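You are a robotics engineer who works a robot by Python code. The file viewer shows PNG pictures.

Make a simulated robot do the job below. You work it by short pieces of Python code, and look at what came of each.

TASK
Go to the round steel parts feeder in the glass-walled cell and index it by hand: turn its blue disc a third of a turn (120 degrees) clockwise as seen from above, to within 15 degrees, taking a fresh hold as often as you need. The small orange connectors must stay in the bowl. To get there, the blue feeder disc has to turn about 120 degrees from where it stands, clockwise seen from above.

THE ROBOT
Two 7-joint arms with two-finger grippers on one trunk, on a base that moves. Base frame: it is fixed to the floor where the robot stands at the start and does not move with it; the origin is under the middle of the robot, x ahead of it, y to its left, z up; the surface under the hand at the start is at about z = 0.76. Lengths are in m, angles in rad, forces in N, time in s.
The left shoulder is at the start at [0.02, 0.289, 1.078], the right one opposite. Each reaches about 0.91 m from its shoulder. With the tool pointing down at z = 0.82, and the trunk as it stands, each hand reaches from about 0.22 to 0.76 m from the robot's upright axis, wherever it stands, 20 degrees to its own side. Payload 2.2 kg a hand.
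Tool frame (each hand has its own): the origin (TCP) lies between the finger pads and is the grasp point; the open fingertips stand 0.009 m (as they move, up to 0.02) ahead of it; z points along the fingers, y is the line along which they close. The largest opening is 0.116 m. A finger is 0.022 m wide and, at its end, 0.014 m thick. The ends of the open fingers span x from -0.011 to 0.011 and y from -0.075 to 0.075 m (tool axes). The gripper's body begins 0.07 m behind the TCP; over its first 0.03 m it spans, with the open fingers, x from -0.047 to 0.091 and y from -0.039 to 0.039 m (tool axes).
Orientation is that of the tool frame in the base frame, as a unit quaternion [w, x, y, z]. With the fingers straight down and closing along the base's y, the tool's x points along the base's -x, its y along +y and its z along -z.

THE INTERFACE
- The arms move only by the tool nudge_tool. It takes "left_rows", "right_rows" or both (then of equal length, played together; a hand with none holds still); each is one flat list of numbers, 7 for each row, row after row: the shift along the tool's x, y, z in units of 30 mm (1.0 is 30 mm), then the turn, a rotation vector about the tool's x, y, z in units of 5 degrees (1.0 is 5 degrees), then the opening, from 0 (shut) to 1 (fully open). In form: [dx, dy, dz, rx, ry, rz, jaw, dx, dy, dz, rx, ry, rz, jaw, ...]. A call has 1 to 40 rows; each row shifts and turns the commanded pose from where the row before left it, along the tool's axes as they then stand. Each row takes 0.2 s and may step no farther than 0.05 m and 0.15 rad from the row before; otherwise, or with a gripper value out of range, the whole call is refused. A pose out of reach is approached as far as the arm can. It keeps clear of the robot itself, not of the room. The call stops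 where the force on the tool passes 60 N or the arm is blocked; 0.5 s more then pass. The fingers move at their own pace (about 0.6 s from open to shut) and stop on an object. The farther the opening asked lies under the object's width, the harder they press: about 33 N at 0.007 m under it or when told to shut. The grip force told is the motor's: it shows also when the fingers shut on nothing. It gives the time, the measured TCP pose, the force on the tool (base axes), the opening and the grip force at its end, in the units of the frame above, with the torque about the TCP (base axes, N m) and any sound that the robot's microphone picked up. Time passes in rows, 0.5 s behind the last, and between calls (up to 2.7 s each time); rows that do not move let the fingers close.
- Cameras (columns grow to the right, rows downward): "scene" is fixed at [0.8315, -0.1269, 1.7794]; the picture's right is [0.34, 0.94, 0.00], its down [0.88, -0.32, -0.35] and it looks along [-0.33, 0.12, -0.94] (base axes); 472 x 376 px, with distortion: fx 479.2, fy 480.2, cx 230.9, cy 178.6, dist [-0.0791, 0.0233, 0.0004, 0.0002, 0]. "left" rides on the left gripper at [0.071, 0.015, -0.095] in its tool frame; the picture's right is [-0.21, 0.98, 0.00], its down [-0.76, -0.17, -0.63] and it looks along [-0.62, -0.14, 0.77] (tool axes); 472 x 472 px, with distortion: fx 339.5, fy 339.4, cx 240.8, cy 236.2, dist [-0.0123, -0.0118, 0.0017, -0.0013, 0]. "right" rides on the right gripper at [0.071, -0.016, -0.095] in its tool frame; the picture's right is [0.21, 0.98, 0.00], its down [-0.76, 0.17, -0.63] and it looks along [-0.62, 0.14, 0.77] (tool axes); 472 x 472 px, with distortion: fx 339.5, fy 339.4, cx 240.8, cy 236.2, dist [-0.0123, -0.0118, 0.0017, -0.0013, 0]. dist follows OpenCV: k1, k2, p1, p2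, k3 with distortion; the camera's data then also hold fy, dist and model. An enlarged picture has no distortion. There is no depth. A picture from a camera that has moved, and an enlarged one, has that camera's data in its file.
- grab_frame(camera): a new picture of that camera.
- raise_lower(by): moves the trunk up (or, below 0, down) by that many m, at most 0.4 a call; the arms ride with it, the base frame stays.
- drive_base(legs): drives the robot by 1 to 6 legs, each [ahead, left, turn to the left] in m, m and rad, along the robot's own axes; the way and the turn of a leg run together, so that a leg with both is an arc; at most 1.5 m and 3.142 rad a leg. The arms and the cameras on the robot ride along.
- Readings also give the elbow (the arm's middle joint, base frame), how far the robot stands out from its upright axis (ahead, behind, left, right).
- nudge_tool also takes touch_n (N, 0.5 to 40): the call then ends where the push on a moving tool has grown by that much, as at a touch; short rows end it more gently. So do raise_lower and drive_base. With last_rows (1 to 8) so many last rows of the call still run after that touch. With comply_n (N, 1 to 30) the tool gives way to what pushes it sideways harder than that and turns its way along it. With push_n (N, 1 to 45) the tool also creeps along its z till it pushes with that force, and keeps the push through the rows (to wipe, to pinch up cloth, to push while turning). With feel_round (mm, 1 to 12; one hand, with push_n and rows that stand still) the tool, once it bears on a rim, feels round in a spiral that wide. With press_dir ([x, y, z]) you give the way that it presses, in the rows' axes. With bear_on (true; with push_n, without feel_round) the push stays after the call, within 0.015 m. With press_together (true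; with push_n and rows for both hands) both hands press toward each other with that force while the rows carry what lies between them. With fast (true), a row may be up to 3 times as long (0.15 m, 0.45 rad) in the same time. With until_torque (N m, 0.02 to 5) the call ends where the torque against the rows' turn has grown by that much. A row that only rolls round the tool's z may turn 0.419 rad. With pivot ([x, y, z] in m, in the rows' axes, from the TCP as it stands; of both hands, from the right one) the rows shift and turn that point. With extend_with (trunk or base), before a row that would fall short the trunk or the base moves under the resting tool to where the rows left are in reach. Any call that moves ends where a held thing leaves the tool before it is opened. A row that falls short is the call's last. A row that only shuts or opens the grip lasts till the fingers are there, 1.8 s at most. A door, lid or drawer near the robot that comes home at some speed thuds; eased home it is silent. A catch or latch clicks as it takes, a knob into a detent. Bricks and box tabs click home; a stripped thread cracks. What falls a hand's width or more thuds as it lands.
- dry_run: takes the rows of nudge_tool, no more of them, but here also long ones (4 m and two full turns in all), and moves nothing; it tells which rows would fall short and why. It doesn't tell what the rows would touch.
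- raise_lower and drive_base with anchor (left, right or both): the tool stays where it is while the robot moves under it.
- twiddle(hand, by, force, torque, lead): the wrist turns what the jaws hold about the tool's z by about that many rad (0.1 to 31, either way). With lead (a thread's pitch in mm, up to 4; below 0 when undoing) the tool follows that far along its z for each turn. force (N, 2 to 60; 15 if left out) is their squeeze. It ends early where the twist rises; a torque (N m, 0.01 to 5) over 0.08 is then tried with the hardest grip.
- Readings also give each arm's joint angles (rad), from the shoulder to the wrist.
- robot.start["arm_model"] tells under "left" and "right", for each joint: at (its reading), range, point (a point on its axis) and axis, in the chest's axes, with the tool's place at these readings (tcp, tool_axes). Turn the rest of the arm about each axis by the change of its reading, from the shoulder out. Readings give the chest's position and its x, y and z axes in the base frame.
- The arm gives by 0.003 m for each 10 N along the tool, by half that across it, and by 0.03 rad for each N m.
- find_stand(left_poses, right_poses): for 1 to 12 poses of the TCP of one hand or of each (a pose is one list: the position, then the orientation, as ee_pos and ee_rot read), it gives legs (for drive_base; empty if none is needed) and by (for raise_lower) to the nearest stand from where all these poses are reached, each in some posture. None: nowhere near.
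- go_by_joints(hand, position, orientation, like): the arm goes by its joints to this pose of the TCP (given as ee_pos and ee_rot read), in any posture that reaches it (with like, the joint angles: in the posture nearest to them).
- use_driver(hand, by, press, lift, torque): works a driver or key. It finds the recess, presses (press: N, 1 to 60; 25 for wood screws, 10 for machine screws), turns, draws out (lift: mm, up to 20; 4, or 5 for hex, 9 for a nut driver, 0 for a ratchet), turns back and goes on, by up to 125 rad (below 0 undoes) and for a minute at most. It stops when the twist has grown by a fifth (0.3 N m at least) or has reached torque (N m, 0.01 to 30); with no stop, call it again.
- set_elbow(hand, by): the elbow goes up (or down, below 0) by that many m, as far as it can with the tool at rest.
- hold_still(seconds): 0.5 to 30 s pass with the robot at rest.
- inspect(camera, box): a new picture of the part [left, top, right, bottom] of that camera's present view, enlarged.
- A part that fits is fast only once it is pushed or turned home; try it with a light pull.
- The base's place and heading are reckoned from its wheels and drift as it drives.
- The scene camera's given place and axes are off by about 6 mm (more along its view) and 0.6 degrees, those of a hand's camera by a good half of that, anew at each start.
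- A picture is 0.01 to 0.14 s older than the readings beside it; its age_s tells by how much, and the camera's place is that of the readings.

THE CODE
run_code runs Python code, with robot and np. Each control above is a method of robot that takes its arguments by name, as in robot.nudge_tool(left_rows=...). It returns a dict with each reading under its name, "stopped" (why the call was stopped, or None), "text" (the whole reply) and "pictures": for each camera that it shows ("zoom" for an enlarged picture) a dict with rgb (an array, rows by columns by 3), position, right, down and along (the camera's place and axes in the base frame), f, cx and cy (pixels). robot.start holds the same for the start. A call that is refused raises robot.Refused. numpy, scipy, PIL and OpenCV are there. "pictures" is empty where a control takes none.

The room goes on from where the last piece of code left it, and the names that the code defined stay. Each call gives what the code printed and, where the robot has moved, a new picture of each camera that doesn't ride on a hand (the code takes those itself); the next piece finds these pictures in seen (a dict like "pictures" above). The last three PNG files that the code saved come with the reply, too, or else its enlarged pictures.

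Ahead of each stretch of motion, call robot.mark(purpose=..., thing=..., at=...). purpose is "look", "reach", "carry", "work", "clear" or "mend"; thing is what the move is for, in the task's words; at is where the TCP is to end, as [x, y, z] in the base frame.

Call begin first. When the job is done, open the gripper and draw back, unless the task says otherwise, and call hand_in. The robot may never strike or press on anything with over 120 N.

Request:
begin()

```text
The code runs in /workdir/runs/start0.
time: 0.0
left_ee_pos: [0.5918, 0.2154, 1.1998]
left_ee_rot: [-0.001, 0.0, 1.0, 0.0]
left_contact_force: [-0.7, -0.3, -0.7]
left_ft_torque: [0.0, 0.03, -0.03]
left_opening: 0.114
left_grasp_force: 0.0
left_joint angles: [2.522, -0.079, 0.094, 0.876, 0.009, -1.639, 0.122]
left_elbow: [0.2527, 0.2587, 1.3547]
right_ee_pos: [0.4797, -0.2615, 1.152]
right_ee_rot: [0.0, -0.001, 1.0, 0.001]
right_contact_force: [0.4, 0.0, 0.9]
right_ft_torque: [0.04, 0.01, 0.01]
right_opening: 0.1144
right_grasp_force: 0.2
right_joint angles: [2.885, -0.017, 0.052, 1.583, 0.003, -1.3, 0.054]
right_elbow: [0.1454, -0.2788, 1.42]
trunk travel left (down, up): [-0.221, 0.269]
robot x, y, heading: [-0.0034, 0.0017, -0.001]
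stands out: [0.639, 0.274, 0.35, 0.347]
chest position: [0.005, -0.001, 1.0778]
chest axes: [[1.0, 0.0, -0.004], [0.0, 1.0, 0.0003], [0.004, -0.0003, 1.0]]
at 0 s; pictures: scene
```

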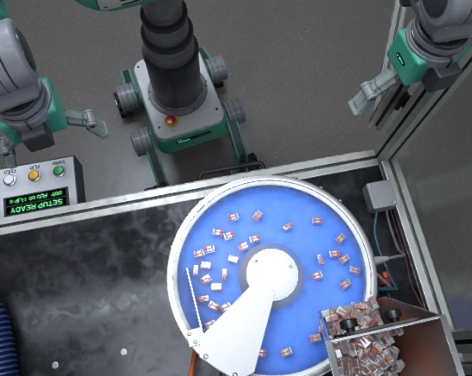

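```python
from PIL import Image
import numpy as np
def save(p,name,scale=1):
    im=Image.fromarray(np.asarray(p['rgb']).astype(np.uint8))
    if scale!=1: im=im.resize((int(im.width*scale),int(im.height*scale)),Image.LANCZOS)
    im.save(name)
print(robot.start.keys())
print({k:v for k,v in robot.start['pictures']['scene'].items() if k!='rgb'})
r=robot.grab_frame(camera='left');L0=r['pictures']['left'];save(L0,'l.png',2)
r=robot.grab_frame(camera='right');R0=r['pictures']['right'];save(R0,'r.png',2)
S0=robot.start['pictures']['scene']
r=robot.inspect(camera='scene',box=[0,0,472,376]);print(r['text']);Z0=r['pictures']['zoom'];save(Z0,'s.png')
print({k:v for k,v in Z0.items() if k!='rgb'},Z0['rgb'].shape)
print(robot.start['arm_model'])
```

```text
dict_keys(['stopped', 'text', 'time', 'left_ee_pos', 'left_ee_rot', 'left_contact_force', 'left_ft_torque', 'left_opening', 'left_grasp_force', 'left_joint angles', 'left_elbow', 'right_ee_pos', 'right_ee_rot', 'right_contact_force', 'right_ft_torque', 'right_opening', 'right_grasp_force', 'right_joint angles', 'right_elbow', 'trunk travel left (down, up)', 'robot x, y, heading', 'stands out', 'chest position', 'chest axes', 'pictures', 'arm_model'])
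{'position': array([ 0.8315, -0.1269,  1.7794]), 'right': array([0.3395, 0.9406, 0.    ]), 'down': array([ 0.8796, -0.3175, -0.3541]), 'along': array([-0.3331,  0.1202, -0.9352]), 'f': 479.2, 'cx': 230.9, 'cy': 178.6, 'fy': 480.2, 'dist': array([-0.0791,  0.0233,  0.0004,  0.0002,  0.    ]), 'model': 'radial', 'age_s': 0.073}
0.97 times; it has an f, cx and cy of its own
{'position': array([ 0.8315, -0.1269,  1.7794]), 'right': array([0.3395, 0.9406, 0.    ]), 'down': array([ 0.8796, -0.3175, -0.3541]), 'along': array([-0.3331,  0.1202, -0.9352]), 'f': 464.8, 'cx': 230.7, 'cy': 178.7, 'age_s': 0.073} (376, 472, 3)
{'left': {'at': [2.52235, -0.07889, 0.09372, 0.87598, 0.00925, -1.63939, 0.12252], 'range': [[-1.15192, 2.96706], [-0.40143, 2.56563], [-2.56563, 2.56563], [0.03491, 2.51327], [-2.86234, 2.86234], [-2.00713, 2.00713], [-3.00197, 3.00197]], 'point': [[0.0157, 0.2159, 0.001], [0.0157, 0.2889, 0.001], [0.0785, 0.2803, 0.0899], [0.2504, 0.2573, 0.2792], [0.3544, 0.2442, 0.3185], [0.5805, 0.2163, 0.3357], [0.5809, 0.2163, 0.2807]], 'axis': [[0.0, -1.0, 0.0003], [-0.8167, 0.0002, 0.5771], [-0.5753, 0.0787, -0.8142], [0.1217, 0.9925, 0.0099], [-0.9897, 0.1221, -0.0754], [-0.1224, -0.9925, -0.0007], [-0.0069, 0.0002, 1.0]], 'slides': [False, False, False, False, False, False, False], 'tcp': [0.582, 0.2162, 0.1281], 'tool_axes': [[-1.0, 0.0001, -0.0069], [0.0001, 1.0, -0.0002], [0.0069, -0.0002, -1.0]]}, 'right': {'at': [2.88503, -0.01798, 0.05271, 1.58214, 0.00384, -1.2994, 0.05445], 'range': [[-1.15192, 2.96706], [-0.40143, 2.56563], [-2.56563, 2.56563], [0.03491, 2.51327], [-2.86234, 2.86234], [-2.00713, 2.00713], [-3.00197, 3.00197]], 'point': [[0.0157, -0.2153, 0.0012], [0.0157, -0.2883, 0.0012], [0.043, -0.2863, 0.1069], [0.1368, -0.28, 0.3458], [0.2486, -0.2737,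 0.3478], [0.4688, -0.2618, 0.2881], [0.4692, -0.2618, 0.2331]], 'axis': [[0.0, -1.0, 0.0003], [0.9683, -0.0001, -0.2498], [0.2498, 0.0183, 0.9681], [-0.0556, 0.9984, -0.0046], [0.9638, 0.0524, -0.2614], [0.0546, -0.9985, 0.0009], [0.007, -0.0005, -1.0]], 'slides': [False, False, False, False, False, False, False], 'tcp': [0.4703, -0.2619, 0.0805], 'tool_axes': [[-1.0, -0.0001, -0.007], [-0.0001, 1.0, -0.0005], [0.007, -0.0005, -1.0]]}}
at 0 s; pictures: l.png, r.png, s.png
```

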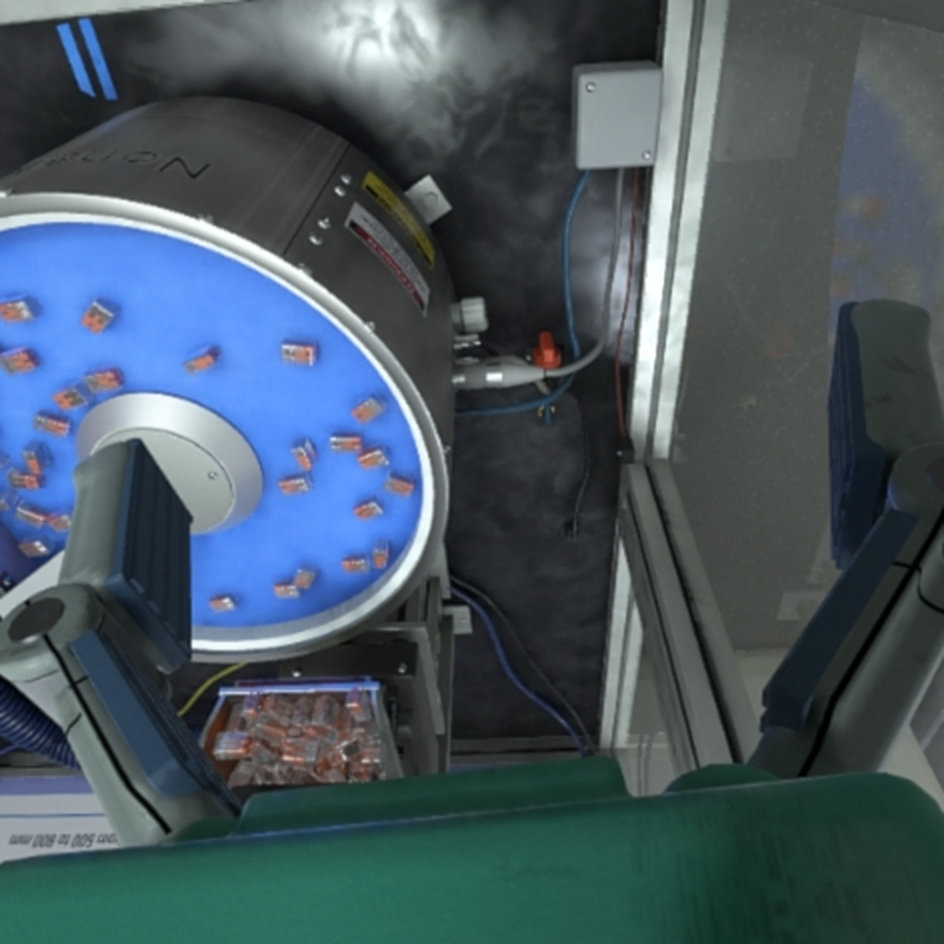

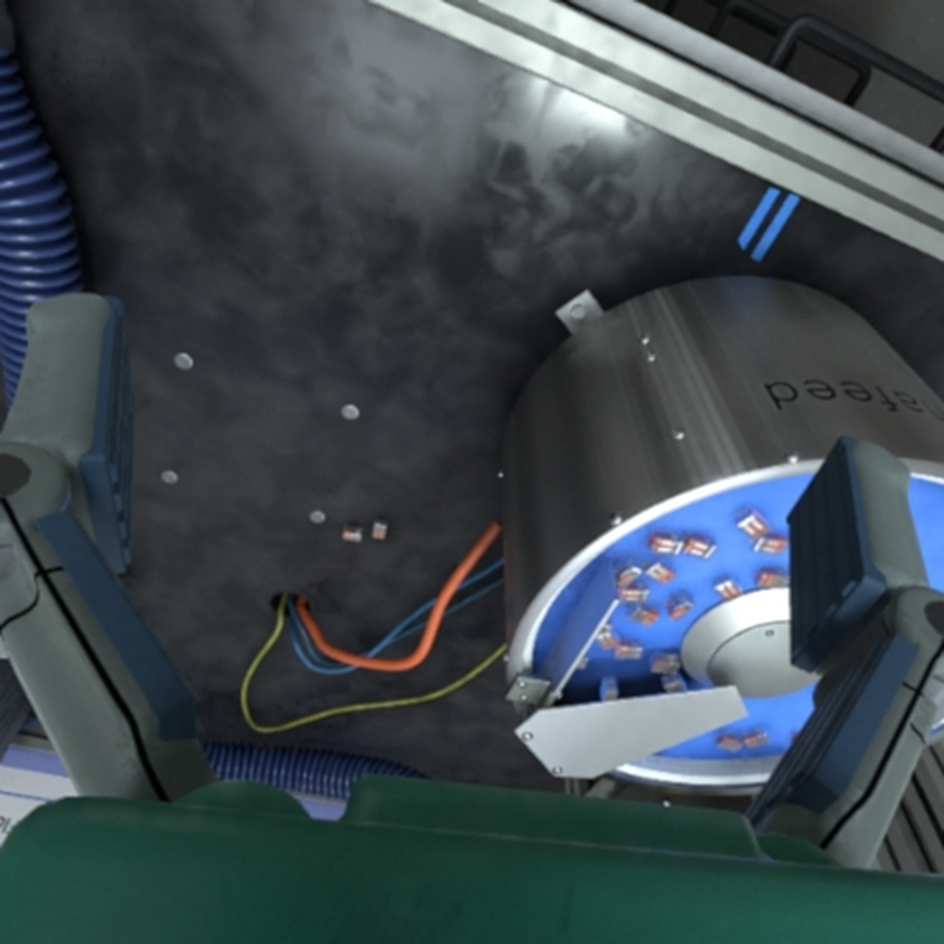

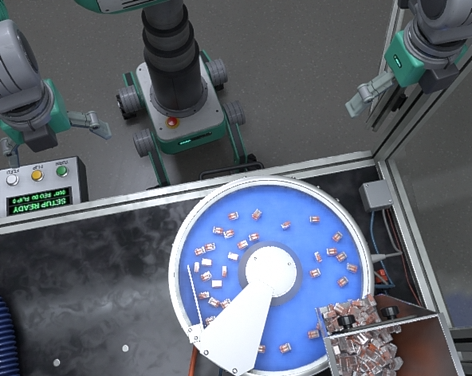

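```python
r=robot.inspect(camera='scene',box=[160,160,390,376]);Z1=r['pictures']['zoom'];save(Z1,'z1.png',2);print(r['text'],Z1['rgb'].shape)
r=robot.inspect(camera='scene',box=[225,230,320,320]);Z2=r['pictures']['zoom'];save(Z2,'z2.png',2);print(r['text'])
r=robot.inspect(camera='left',box=[0,90,240,330]);Z3=r['pictures']['zoom'];save(Z3,'z3.png',2);print(r['text'])
```

```text
1.71 times; it has an f, cx and cy of its own (376, 472, 3)
4.13 times; it has an f, cx and cy of its own
1.94 times; it has an f, cx and cy of its own
at 0 s; pictures: z1.png, z2.png, z3.png
```

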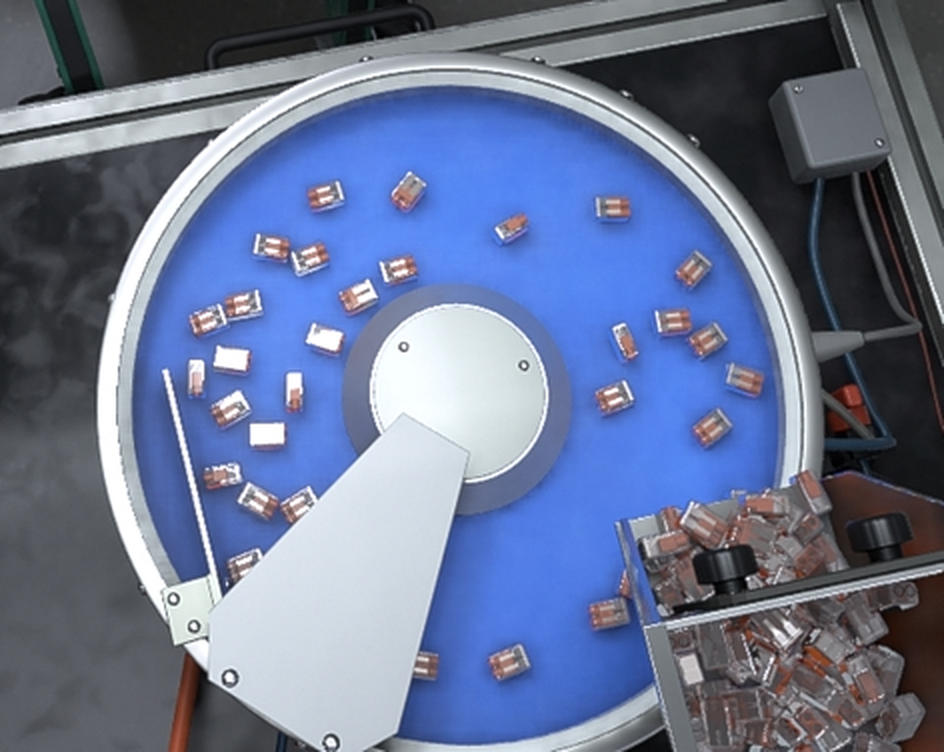

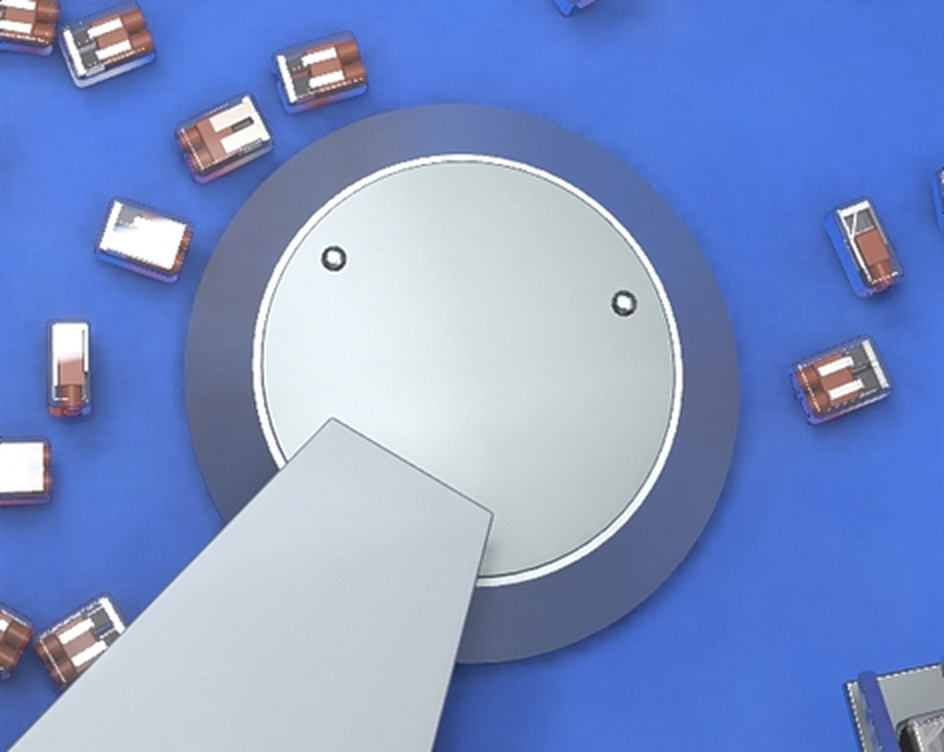

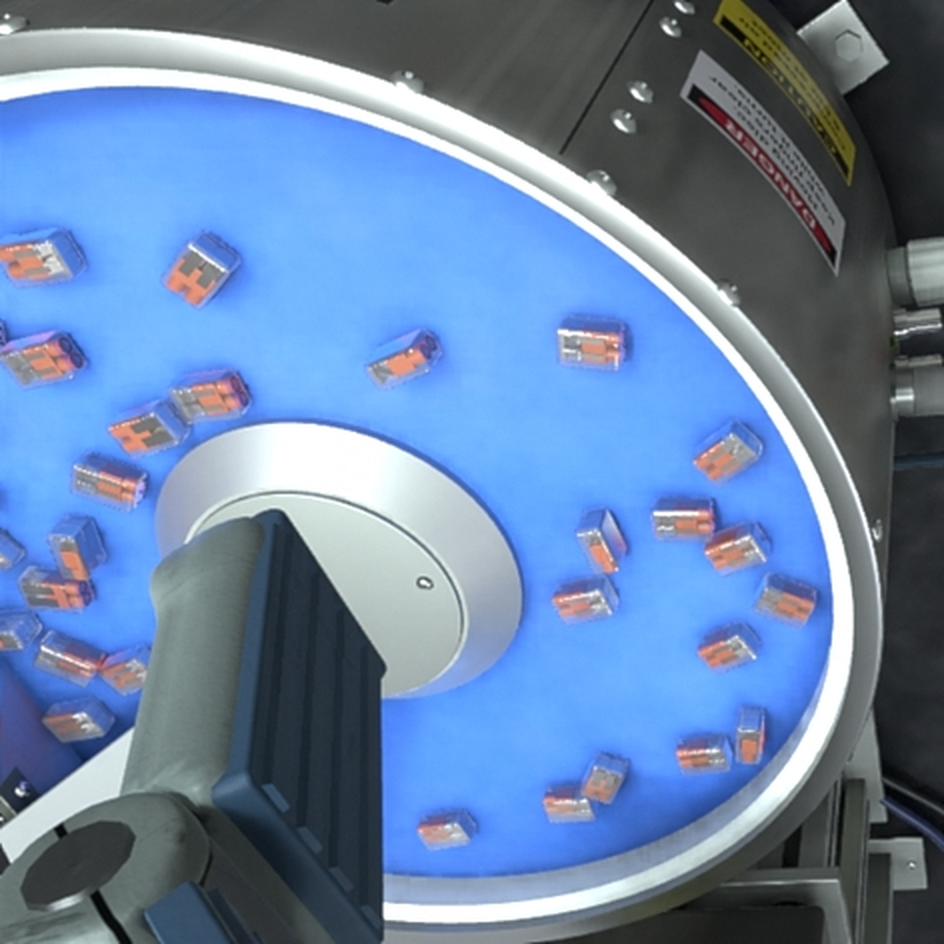

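```python
import cv2
def ray(p,u,v):
    f=p['f'];fy=p.get('fy',f)
    if 'dist' in p and p['dist'] is not None:
        K=np.array([[f,0,p['cx']],[0,fy,p['cy']],[0,0,1]])
        x,y=cv2.undistortPoints(np.array([[[u,v]]],float),K,np.array(p['dist']))[0,0]
    else: x,y=(u-p['cx'])/f,(v-p['cy'])/fy
    d=x*np.array(p['right'])+y*np.array(p['down'])+np.array(p['along'])
    return np.array(p['position'],float),d/np.linalg.norm(d)
def tri(*rs):
    A=np.zeros((3,3));b=np.zeros(3)
    for o,d in rs:
        M=np.eye(3)-np.outer(d,d);A+=M;b+=M@o
    X=np.linalg.solve(A,b)
    return X,[round(float(np.linalg.norm(np.cross(X-o,d))),4) for o,d in rs]
def onz(p,u,v,z):
    o,d=ray(p,u,v);return o+d*(z-o[2])/d[2]
def proj(p,X):
    X=np.atleast_2d(X)-p['position']
    c=np.stack([X@p['right'],X@p['down'],X@p['along']],1)
    f=p['f'];fy=p.get('fy',f)
    K=np.array([[f,0,p['cx']],[0,fy,p['cy']],[0,0,1]])
    return cv2.projectPoints(c,np.zeros(3),np.zeros(3),K,np.array(p.get('dist',np.zeros(5)),float))[0][:,0]
h=lambda u,v:((u+.5)/2-.5,(v+.5)/2-.5)
np.set_printoptions(precision=4,suppress=True)
print('screw',tri(ray(Z2,*h(623,302)),ray(Z3,*h(424,583))))
for a,b in [((612,208),(592,343)),((511,227),(403,359)),((408,191),(202,269)),((693,269),(728,452)),((744,379),(786,599)),((712,428),(728,646)),((614,397),(585,600)),((508,661),(447,830)),((672,321),(684,518)),((398,268),(210,395))]:
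    print(a,tri(ray(Z1,*h(*a)),ray(Z3,*h(*b))))
r=robot.inspect(camera='right',box=[240,210,472,420]);Z4=r['pictures']['zoom'];save(Z4,'z4.png',2);print(r['text'])
```

```text
screw (array([0.7321, 0.0192, 0.9851]), [0.0044, 0.0044])
(612, 208) (array([0.6718, 0.0947, 0.9725]), [0.0048, 0.0048])
(511, 227) (array([0.6644, 0.0422, 0.9736]), [0.0051, 0.0051])
(408, 191) (array([0.6289, 0.0004, 0.9699]), [0.0057, 0.0057])
(693, 269) (array([0.7141, 0.1202, 0.9731]), [0.0043, 0.0043])
(744, 379) (array([0.7723, 0.1206, 0.9727]), [0.0037, 0.0037])
(712, 428) (array([0.7885, 0.0959, 0.9717]), [0.0035, 0.0035])
(614, 397) (array([0.7592, 0.0573, 0.9718]), [0.0041, 0.0041])
(508, 661) (array([ 0.8542, -0.0371,  0.9708]), [0.0043, 0.0043])
(672, 321) (array([0.7345, 0.0994, 0.9725]), [0.0042, 0.0042])
(398, 268) (array([ 0.6645, -0.0189,  0.9704]), [0.0053, 0.0053])
2.00 times; it has an f, cx and cy of its own
at 0 s; pictures: z4.png
```

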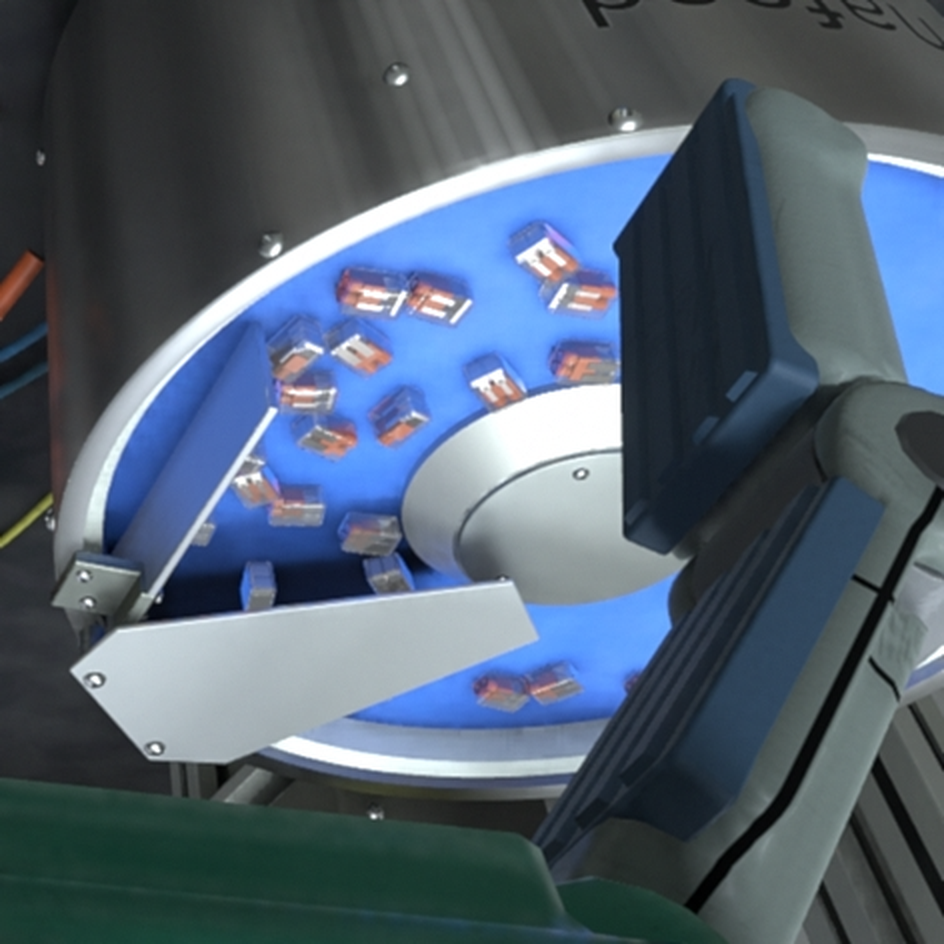

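```python
print('screwL',tri(ray(Z2,*h(333,258)),ray(Z4,*h(581,473))))
print('plate c1',tri(ray(Z2,*h(332,418)),ray(Z4,*h(512,580))))
print('plate c2',tri(ray(Z2,*h(493,514)),ray(Z4,*h(539,637))))
print('plate s1',tri(ray(Z1,*h(230,677)),ray(Z4,*h(95,680))))
print('plate s2',tri(ray(Z1,*h(331,742)),ray(Z4,*h(155,748))))
print('defl tip top',tri(ray(Z1,*h(166,371)),ray(Z4,*h(274,410))))
print('blk',tri(ray(Z1,*h(174,599)),ray(Z4,*h(85,576))))
for a,b in [((324,338),(495,381)),((293,391),(399,416)),((232,359),(359,347)),((208,320),(371,293)),((243,304),(438,297)),((271,247),(543,252)),((267,435),(326,435))]:
    print(a,tri(ray(Z1,*h(*a)),ray(Z4,*h(*b))))
print('LR', tri(ray(Z3,*h(110,481)),ray(Z4,*h(495,381))),tri(ray(Z3,*h(77,548)),ray(Z4,*h(399,416))),tri(ray(Z3,*h(148,428)),ray(Z4,*h(585,361))))
def circ(P):
    P=np.array(P);A=np.c_[2*P[:,:2],np.ones(len(P))];s=np.linalg.lstsq(A,(P[:,:2]**2).sum(1),rcond=None)[0]
    R=np.sqrt(s[2]+s[0]**2+s[1]**2);return s[:2],R,np.abs(np.linalg.norm(P[:,:2]-s[:2],axis=1)-R).max()
print('hub top',circ([onz(Z2,*h(*a),0.985) for a in [(465,155),(254,365),(683,372),(490,586),(320,215),(620,220),(620,523)]]))
print('hub bot',circ([onz(Z2,*h(*a),0.967) for a in [(460,103),(185,370),(740,385),(480,663),(655,580)]]))
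for z in (0.96,0.967,0.975):
  print('hub bot L',z,circ([onz(Z3,*h(*a),z) for a in [(300,422),(157,515),(523,590),(400,697),(440,465),(200,445),(490,665)]]))
  print('hub bot R',z,circ([onz(Z4,*h(*a),z) for a in [(402,515),(600,384),(500,410),(440,450),(440,574)]]))
  print('blue edge S',z,circ([onz(Z1,*h(*a),z) for a in [(450,86),(133,410),(783,410),(220,185),(690,185),(520,735),(160,540)]]))
  print('blue edge L far',z,circ([onz(Z3,*h(*a),z) for a in [(400,875),(600,851),(750,780),(820,680)]]))
```

```text
screwL (array([ 0.7008, -0.0346,  0.9887]), [0.0013, 0.0013])
plate c1 (array([ 0.7327, -0.0479,  1.0073]), [0.0014, 0.0014])
plate c2 (array([ 0.7601, -0.0254,  1.0074]), [0.0014, 0.0014])
plate s1 (array([ 0.8143, -0.1598,  1.0087]), [0.0022, 0.0022])
plate s2 (array([ 0.8543, -0.1272,  1.0083]), [0.0021, 0.0021])
defl tip top (array([ 0.6759, -0.1453,  1.0045]), [0.0018, 0.0018])
blk (array([ 0.774 , -0.1734,  0.9971]), [0.0024, 0.0024])
(324, 338) (array([ 0.681 , -0.0683,  0.9751]), [0.0014, 0.0014])
(293, 391) (array([ 0.7006, -0.0913,  0.9767]), [0.0015, 0.0015])
(232, 359) (array([ 0.6755, -0.1141,  0.9754]), [0.0015, 0.0015])
(208, 320) (array([ 0.6533, -0.1192,  0.9758]), [0.0013, 0.0013])
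(243, 304) (array([ 0.6513, -0.1001,  0.9754]), [0.0017, 0.0017])
(271, 247) (array([ 0.6288, -0.0781,  0.975 ]), [0.0009, 0.0009])
(267, 435) (array([ 0.7158, -0.1095,  0.9752]), [0.0021, 0.0021])
LR (array([ 0.6884, -0.0617,  0.9688]), [0.0012, 0.0012]) (array([ 0.708 , -0.0854,  0.9707]), [0.001, 0.001]) (array([ 0.6739, -0.0393,  0.9691]), [0.0013, 0.0013])
hub top (array([ 0.7303, -0.0175]), np.float64(0.0425811567455652), np.float64(0.0005244210357291251))
hub bot (array([ 0.7291, -0.0172]), np.float64(0.05636207219978561), np.float64(0.0008627192303693743))
hub bot L 0.96 (array([ 0.7421, -0.0174]), np.float64(0.05713488464614263), np.float64(0.0008741196437461601))
hub bot R 0.96 (array([ 0.7453, -0.0006]), np.float64(0.05956899771241764), np.float64(0.00045268707581468115))
blue edge S 0.96 (array([ 0.7259, -0.0146]), np.float64(0.16125078476078444), np.float64(0.001546297482306641))
blue edge L far 0.96 (array([ 0.7264, -0.0211]), np.float64(0.17158556772869507), np.float64(0.0016707012368827046))
hub bot L 0.967 (array([ 0.7375, -0.0121]), np.float64(0.05593744694397921), np.float64(0.0008557997709707291))
hub bot R 0.967 (array([ 0.7372, -0.0074]), np.float64(0.0581221448880331), np.float64(0.0004416919004807049))
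blue edge S 0.967 (array([ 0.7268, -0.0155]), np.float64(0.1598732457159641), np.float64(0.0015330877161652823))
blue edge L far 0.967 (array([ 0.7221, -0.0158]), np.float64(0.16798946301581957), np.float64(0.001635686540302328))
hub bot L 0.975 (array([ 0.7322, -0.0062]), np.float64(0.054568946712938216), np.float64(0.0008348627735110734))
hub bot R 0.975 (array([ 0.7278, -0.0151]), np.float64(0.05646859880302808), np.float64(0.00042912598582311307))
blue edge S 0.975 (array([ 0.7278, -0.0166]), np.float64(0.1582989153790268), np.float64(0.001517990840575495))
blue edge L far 0.975 (array([ 0.7172, -0.0098]), np.float64(0.16387962905824127), np.float64(0.0015956697442083))
at 0 s; pictures: none, as the robot has not moved
```

```python
r=robot.inspect(camera='scene',box=[300,0,472,200]);Z5=r['pictures']['zoom'];save(Z5,'z5.png',2)
r=robot.inspect(camera='scene',box=[0,40,280,260]);Z6=r['pictures']['zoom'];save(Z6,'z6.png',2)
r=robot.inspect(camera='left',box=[60,250,300,420]);Z7=r['pictures']['zoom'];save(Z7,'z7.png',2)
print('box',tri(ray(Z1,*h(799,89)),ray(L0,*h(590,87))),tri(ray(Z1,*h(880,142)),ray(L0,*h(647,156))))
for a in [(660,10),(645,300),(625,450),(600,730),(0,25),(300,0)]: print(a,onz(L0,*h(*a),0.76))
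for a in [(375,0),(940,260)]: print(a,onz(R0,*h(*a),0.76))
```

```text
box (array([0.6094, 0.2765, 0.8204]), [0.0049, 0.0049]) (array([0.6574, 0.3077, 0.8221]), [0.0047, 0.0047])
(660, 10) [0.5883 0.3375 0.76  ]
(645, 300) [0.7931 0.3128 0.76  ]
(625, 450) [0.9492 0.2825 0.76  ]
(600, 730) [1.4615 0.2026 0.76  ]
(0, 25) [ 0.4987 -0.0926  0.76  ]
(300, 0) [0.5324 0.1085 0.76  ]
(375, 0) [ 0.4553 -0.3327  0.76  ]
(940, 260) [0.5227 0.0975 0.76  ]
at 0 s; pictures: z5.png, z6.png, z7.png
```

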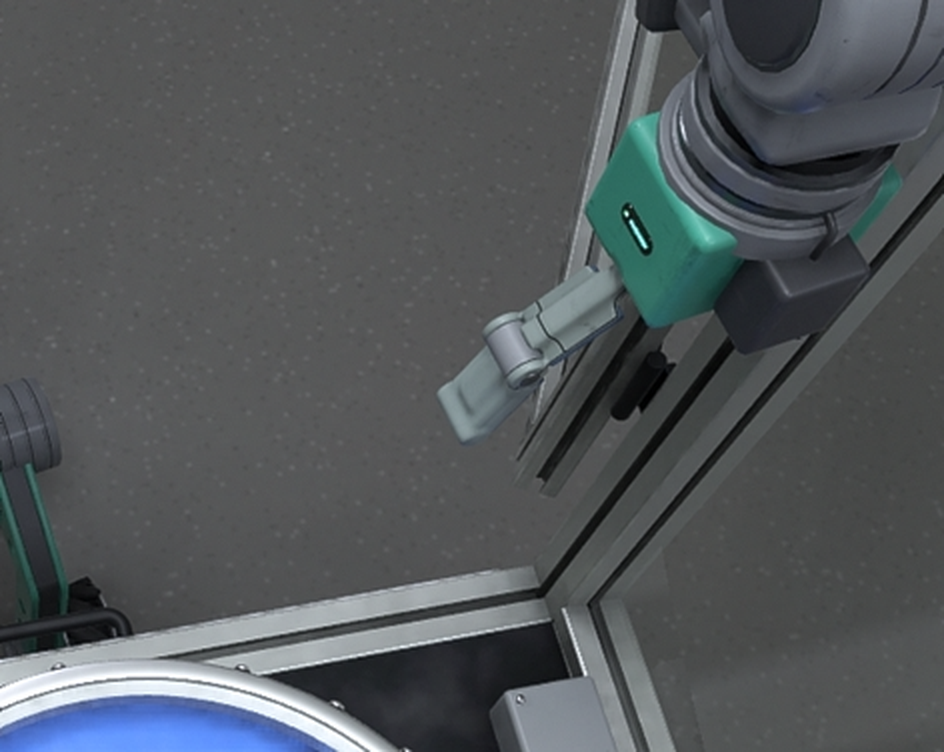

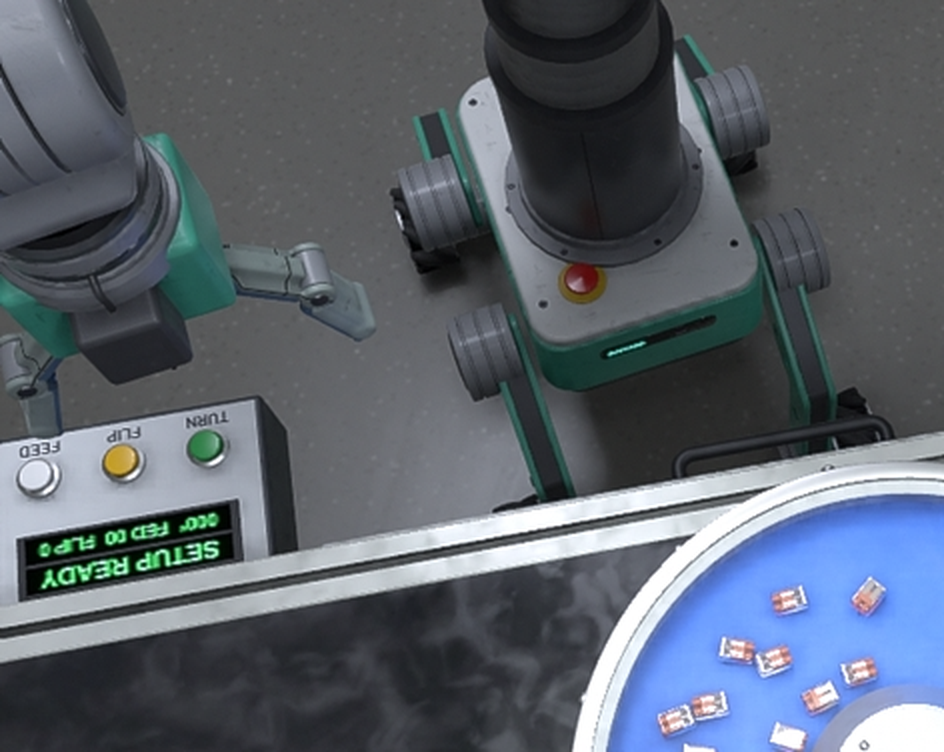

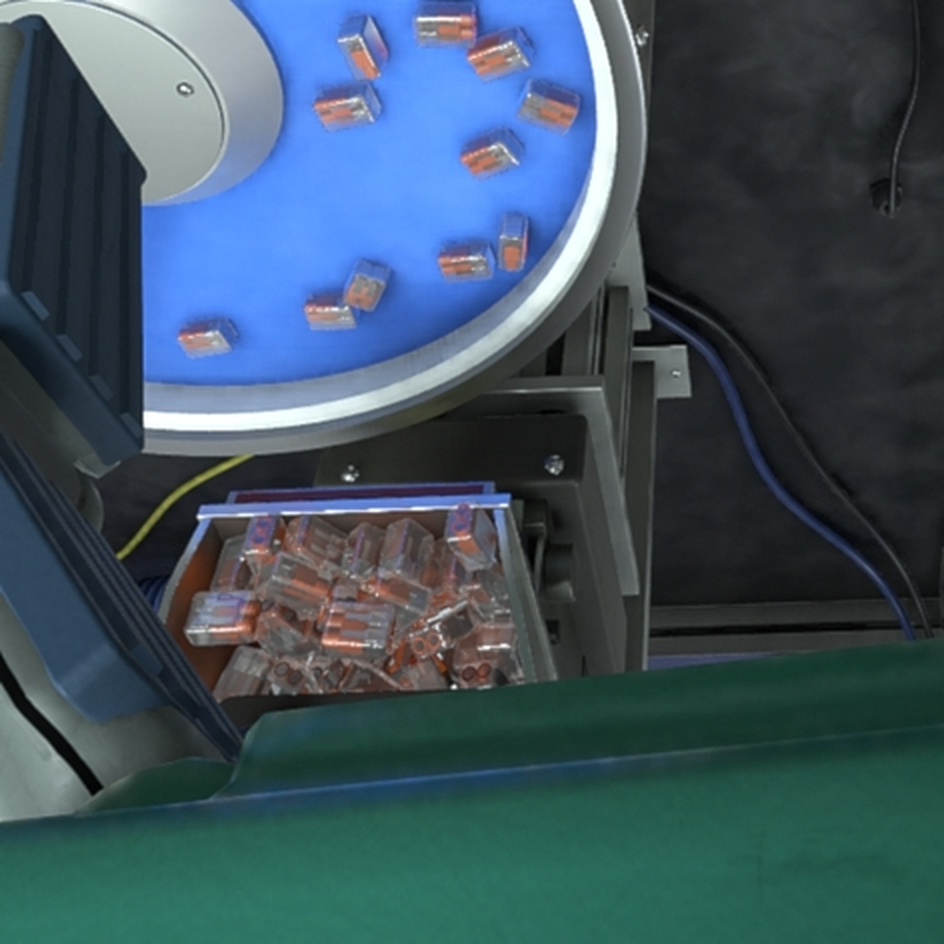

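```python
print('hop L',tri(ray(Z1,*h(622,523)),ray(Z7,*h(200,512))))
print('hop conn',tri(ray(Z1,*h(812,493)),ray(Z7,*h(470,537))))
print('hop conn2',tri(ray(Z1,*h(667,545)),ray(Z7,*h(222,618))))
for z in (1.1,1.15,1.2): print(z,[onz(Z1,*h(*a),z) for a in [(645,628),(940,570),(725,560),(880,530),(850,472)]])
CS=np.array([0.7295,-0.0173])
conn0=[(325,195),(408,191),(511,227),(612,208),(693,269),(672,321),(707,340),(744,379),(712,428),(614,397),(624,342),(271,247),(311,259),(398,268),(359,296),(324,338),(243,304),(208,320),(232,359),(196,377),(230,408),(293,391),(267,435),(222,475),(258,500),(298,503),(244,565),(508,661),(608,613),(425,666)]
for a in conn0:
    P=onz(Z1,*h(*a),0.972)[:2]-CS;print(a,round(np.hypot(*P),3),round(np.degrees(np.arctan2(P[1],P[0]))%360))
for a in [(535,570),(555,620),(600,605)]: print('post',onz(Z5,*h(*a),0.78))
for a in [(0,612),(940,435),(680,455),(880,422)]: print('front',onz(Z6,*h(*a),0.76))
for a in [(545,490),(520,480)]: print('door',onz(Z5,*h(*a),0.8))
for a in [(850,400),(530,500)]: print('wheel',onz(Z6,*h(*a),0.08))
r=robot.inspect(camera='scene',box=[0,150,90,225]);save(r['pictures']['zoom'],'z5.png',2)
r=robot.inspect(camera='scene',box=[300,260,472,376]);Z8=r['pictures']['zoom'];save(Z8,'z8.png',2)
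```

```text
hop L (array([0.8163, 0.0147, 1.0764]), [0.002, 0.002])
hop conn (array([0.8319, 0.0917, 1.0852]), [0.0022, 0.0022])
hop conn2 (array([0.8305, 0.0229, 1.102 ]), [0.0018, 0.0018])
1.1 [array([0.8551, 0.001 , 1.1   ]), array([0.8749, 0.1198, 1.1   ]), array([0.8425, 0.0412, 1.1   ]), array([0.853 , 0.1044, 1.1   ]), array([0.8285, 0.1033, 1.1   ])]
1.15 [array([ 0.8534, -0.0084,  1.15  ]), array([0.8717, 0.1017, 1.15  ]), array([0.8417, 0.0289, 1.15  ]), array([0.8515, 0.0874, 1.15  ]), array([0.8288, 0.0863, 1.15  ])]
1.2 [array([ 0.8516, -0.0179,  1.2   ]), array([0.8685, 0.0835, 1.2   ]), array([0.8409, 0.0165, 1.2   ]), array([0.8499, 0.0704, 1.2   ]), array([0.829 , 0.0694, 1.2   ])]
(325, 195) 0.12 193
(408, 191) 0.106 172
(511, 227) 0.09 141
(612, 208) 0.125 119
(693, 269) 0.136 98
(672, 321) 0.114 89
(707, 340) 0.127 82
(744, 379) 0.141 73
(712, 428) 0.124 63
(614, 397) 0.076 69
(624, 342) 0.087 87
(271, 247) 0.118 211
(311, 259) 0.099 207
(398, 268) 0.069 184
(359, 296) 0.068 204
(324, 338) 0.071 227
(243, 304) 0.115 227
(208, 320) 0.128 233
(232, 359) 0.112 241
(196, 377) 0.128 246
(230, 408) 0.111 253
(293, 391) 0.08 249
(267, 435) 0.095 262
(222, 475) 0.121 269
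(258, 500) 0.109 277
(298, 503) 0.093 284
(244, 565) 0.13 288
(508, 661) 0.124 349
(608, 613) 0.122 14
(425, 666) 0.126 332
post [0.5226 0.3345 0.78  ]
post [0.5572 0.3313 0.78  ]
post [0.5576 0.3619 0.78  ]
front [ 0.3841 -0.5197  0.76  ]
front [0.4787 0.118  0.76  ]
front [ 0.4315 -0.057   0.76  ]
front [0.4554 0.0822 0.76  ]
door [0.4818 0.355  0.8   ]
door [0.4703 0.3434 0.8   ]
wheel [0.1666 0.1987 0.08  ]
wheel [ 0.1588 -0.1891  0.08  ]
at 0 s; pictures: z5.png, z8.png
```

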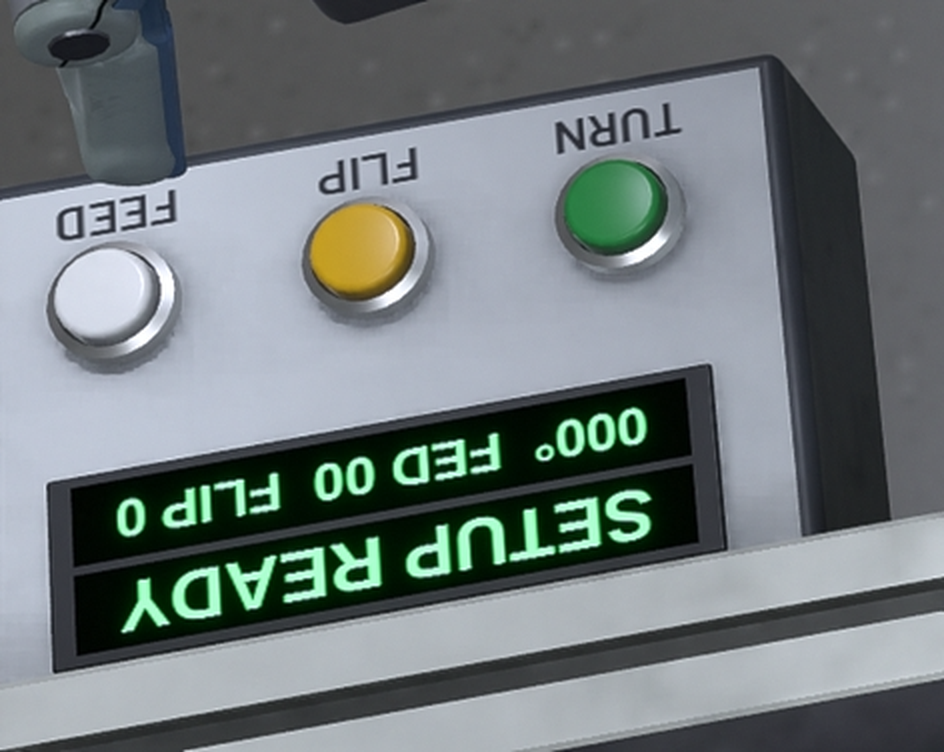

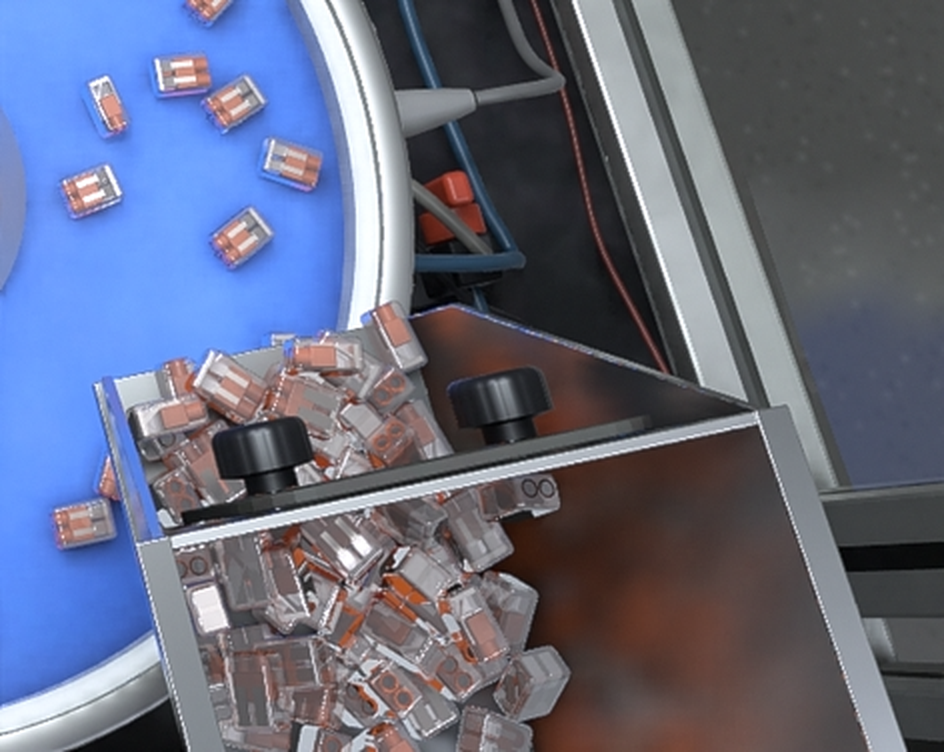

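```python
from scipy.spatial.transform import Rotation as Ro, Slerp
def topdown(p,c,z,half=0.2,n=900):
    g=np.linspace(half,-half,n)
    X,Y=np.meshgrid(g,g,indexing='ij')
    P=np.c_[c[0]+X.ravel(),c[1]+Y.ravel(),np.full(n*n,z)]
    uv=proj(p,P).reshape(n,n,2).astype(np.float32)
    return cv2.remap(np.asarray(p['rgb']).astype(np.uint8),uv[...,0],uv[...,1],cv2.INTER_CUBIC)
def topx(P,c,half=0.2,n=900):
    P=np.atleast_2d(P);return np.c_[(half-(P[:,1]-c[1]))/(2*half)*(n-1),(half-(P[:,0]-c[0]))/(2*half)*(n-1)]
def Rdown(a):
    a=np.radians(a);x=np.array([np.cos(a),np.sin(a),0]);z=np.array([0,0,-1.]);return np.c_[x,np.cross(z,x),z]
def quat(R):
    q=Ro.from_matrix(R).as_quat();return [q[3],q[0],q[1],q[2]]
def Rq(q): return Ro.from_quat([q[1],q[2],q[3],q[0]]).as_matrix()
def pol(c,r,a,z): return np.array([c[0]+r*np.cos(np.radians(a)),c[1]+r*np.sin(np.radians(a)),z])
def foot(c,r,a,z):
    R=Rdown(a);return np.array([pol(c,r,a,z)+R@[sx*.011,sy*.014,0] for sx,sy in [(1,1),(1,-1),(-1,-1),(-1,1)]])
im=topdown(Z1,CS,0.969)
for a in (217,202,97):
    cv2.polylines(im,[topx(foot(CS,0.143,a,0.969),CS).round().astype(np.int32)],True,(255,255,0),1)
Image.fromarray(im).save('top0.png')
r=robot.inspect(camera='scene',box=[160,185,250,275]);Z9=r['pictures']['zoom'];save(Z9,'z9.png',2)
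C=np.array([0.736,-0.011])
poses=[list(pol(C,0.143,a,0.985))+quat(Rdown(a)) for a in (219,190,160,130,95,88)]
print(robot.find_stand(left_poses=poses)['text'])
```

```text
legs: [[0.15, 0.0, 0.0], [0.0, 0.0, -0.262]]
by: 0.0
at 0 s; pictures: scene, top0.png, z9.png
```

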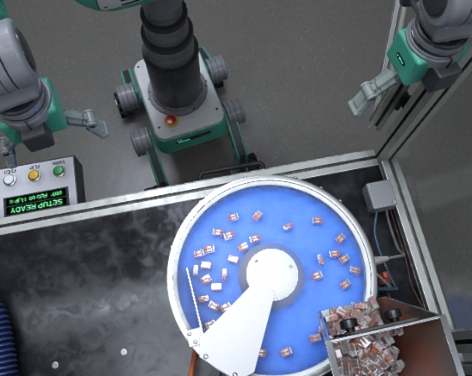

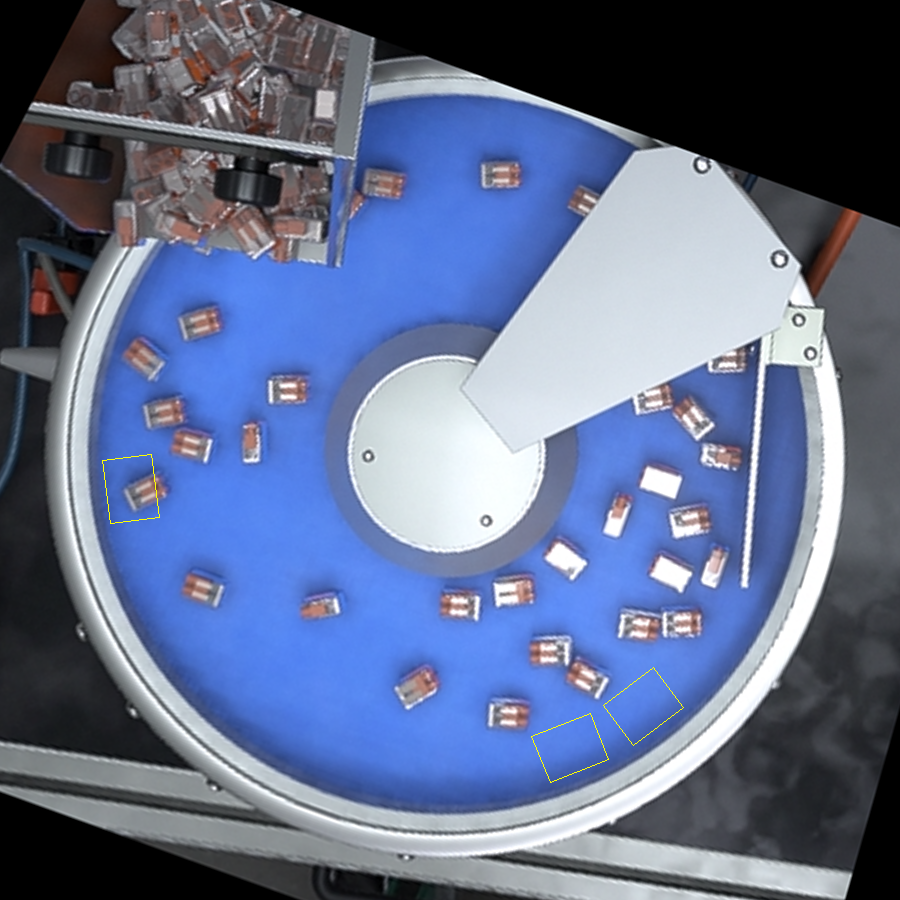

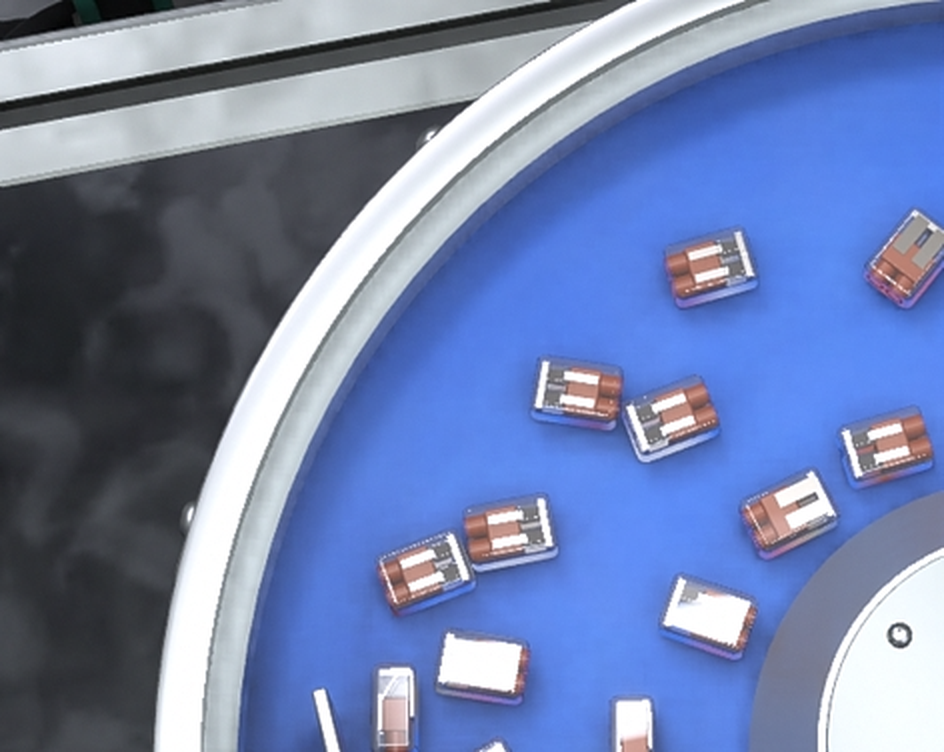

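```python
from scipy.optimize import least_squares
AM=robot.start['arm_model']['left']
def fk(q):
    R=np.eye(3);t=np.zeros(3);pts=[]
    for i in range(7):
        p=np.array(AM['point'][i]);a=np.array(AM['axis'][i]);pts.append(R@p+t)
        Ri=Ro.from_rotvec(a/np.linalg.norm(a)*(q[i]-AM['at'][i])).as_matrix()
        t=R@(p-Ri@p)+t;R=R@Ri
    return R@np.array(AM['tcp'])+t,R@np.array(AM['tool_axes']).T,pts
rg=np.array(AM['range'])
def ik(P,R,q0):
    def f(q):
        p,r,_=fk(q);return np.r_[(p-P)*10,Ro.from_matrix(r@R.T).as_rotvec(),0.01*(q-q0)]
    s=least_squares(f,q0,bounds=(rg[:,0],rg[:,1]));return s.x,np.abs(s.fun[:6]).max()
for (bx,by,th) in [(0.08,-0.006,-0.16)]:
    Rb=Ro.from_euler('z',th).as_matrix();tb=np.array([bx+0.005,by,1.078]);q=np.array(AM['at'])
    for a in (218,190,160,130,98,85):
        q,e=ik(Rb.T@(pol(C,0.142,a,0.985)-tb),Rb.T@Rdown(a),q);print(a,q.round(2),round(e,4),Rb@fk(q)[2][3]+tb)
# reference stills before any move
r=robot.inspect(camera='scene',box=[160,160,390,376]);Z1b=r['pictures']['zoom']
for k in ('position','right','down','along'): print(k,Z3[k])
```

```text
218 [ 2.39 -0.4   0.3   1.17  0.08 -1.15  1.28] 0.0001 [0.3657 0.0886 1.3028]
190 [ 2.51 -0.22  0.42  1.48 -0.1  -1.    0.85] 0.0 [0.36   0.1497 1.3469]
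160 [ 2.51 -0.    0.46  1.62 -0.32 -0.97  0.38] 0.0 [0.3764 0.2254 1.3583]
130 [ 2.44  0.18  0.49  1.56 -0.51 -1.05 -0.15] 0.0001 [0.4053 0.287  1.3367]
98 [ 2.26  0.26  0.57  1.28 -0.63 -1.21 -0.8 ] 0.0001 [0.4449 0.3063 1.2877]
85 [ 2.17  0.24  0.62  1.1  -0.66 -1.29 -1.07] 0.0001 [0.4626 0.2961 1.2613]
position [0.5217 0.2314 1.294 ]
right [0.2155 0.9765 0.0012]
down [ 0.7565 -0.1678  0.6321]
along [ 0.6174 -0.1353 -0.7749]
at 0 s; pictures: 017_zoom.png
```

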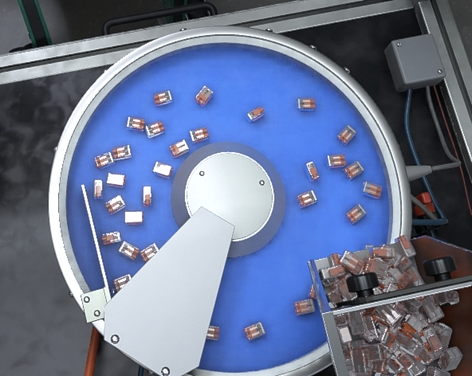

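```python
robot.mark(purpose='reach',thing='round steel parts feeder',at=[0.69,0.05,1.2])
r=robot.drive_base(legs=[[0.075,-0.07,-0.15]]);print(r['text']);st=r
r=robot.grab_frame(camera='left');L1=r['pictures']['left'];save(L1,'l.png',2)
r=robot.grab_frame(camera='right');R1=r['pictures']['right'];save(R1,'r.png',2)
```

```text
time: 1.8
left_ee_pos: [0.6851, 0.0488, 1.2017]
left_ee_rot: [-0.001, 0.073, 0.997, 0.001]
left_contact_force: [0.2, 0.3, -0.2]
left_ft_torque: [0.03, 0.0, 0.0]
left_opening: 0.114
left_grasp_force: 0.1
left_joint angles: [2.522, -0.08, 0.094, 0.874, 0.009, -1.642, 0.122]
left_elbow: [0.3594, 0.1409, 1.3569]
right_ee_pos: [0.5059, -0.4072, 1.152]
right_ee_rot: [-0.001, 0.073, 0.997, 0.002]
right_contact_force: [-0.3, 0.6, 0.8]
right_ft_torque: [0.01, 0.03, 0.01]
right_opening: 0.1144
right_grasp_force: 0.0
right_joint angles: [2.885, -0.017, 0.052, 1.581, 0.003, -1.3, 0.054]
right_elbow: [0.1705, -0.376, 1.4232]
trunk travel left (down, up): [-0.221, 0.269]
robot x, y, heading: [0.0684, -0.0772, -0.143]
stands out: [0.639, 0.304, 0.349, 0.348]
chest position: [0.0732, -0.0788, 1.0778]
chest axes: [[0.9894, -0.1449, -0.0039], [0.1449, 0.9894, 0.0015], [0.0036, -0.002, 1.0]]
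at 2 s; pictures: scene, l.png, r.png
```

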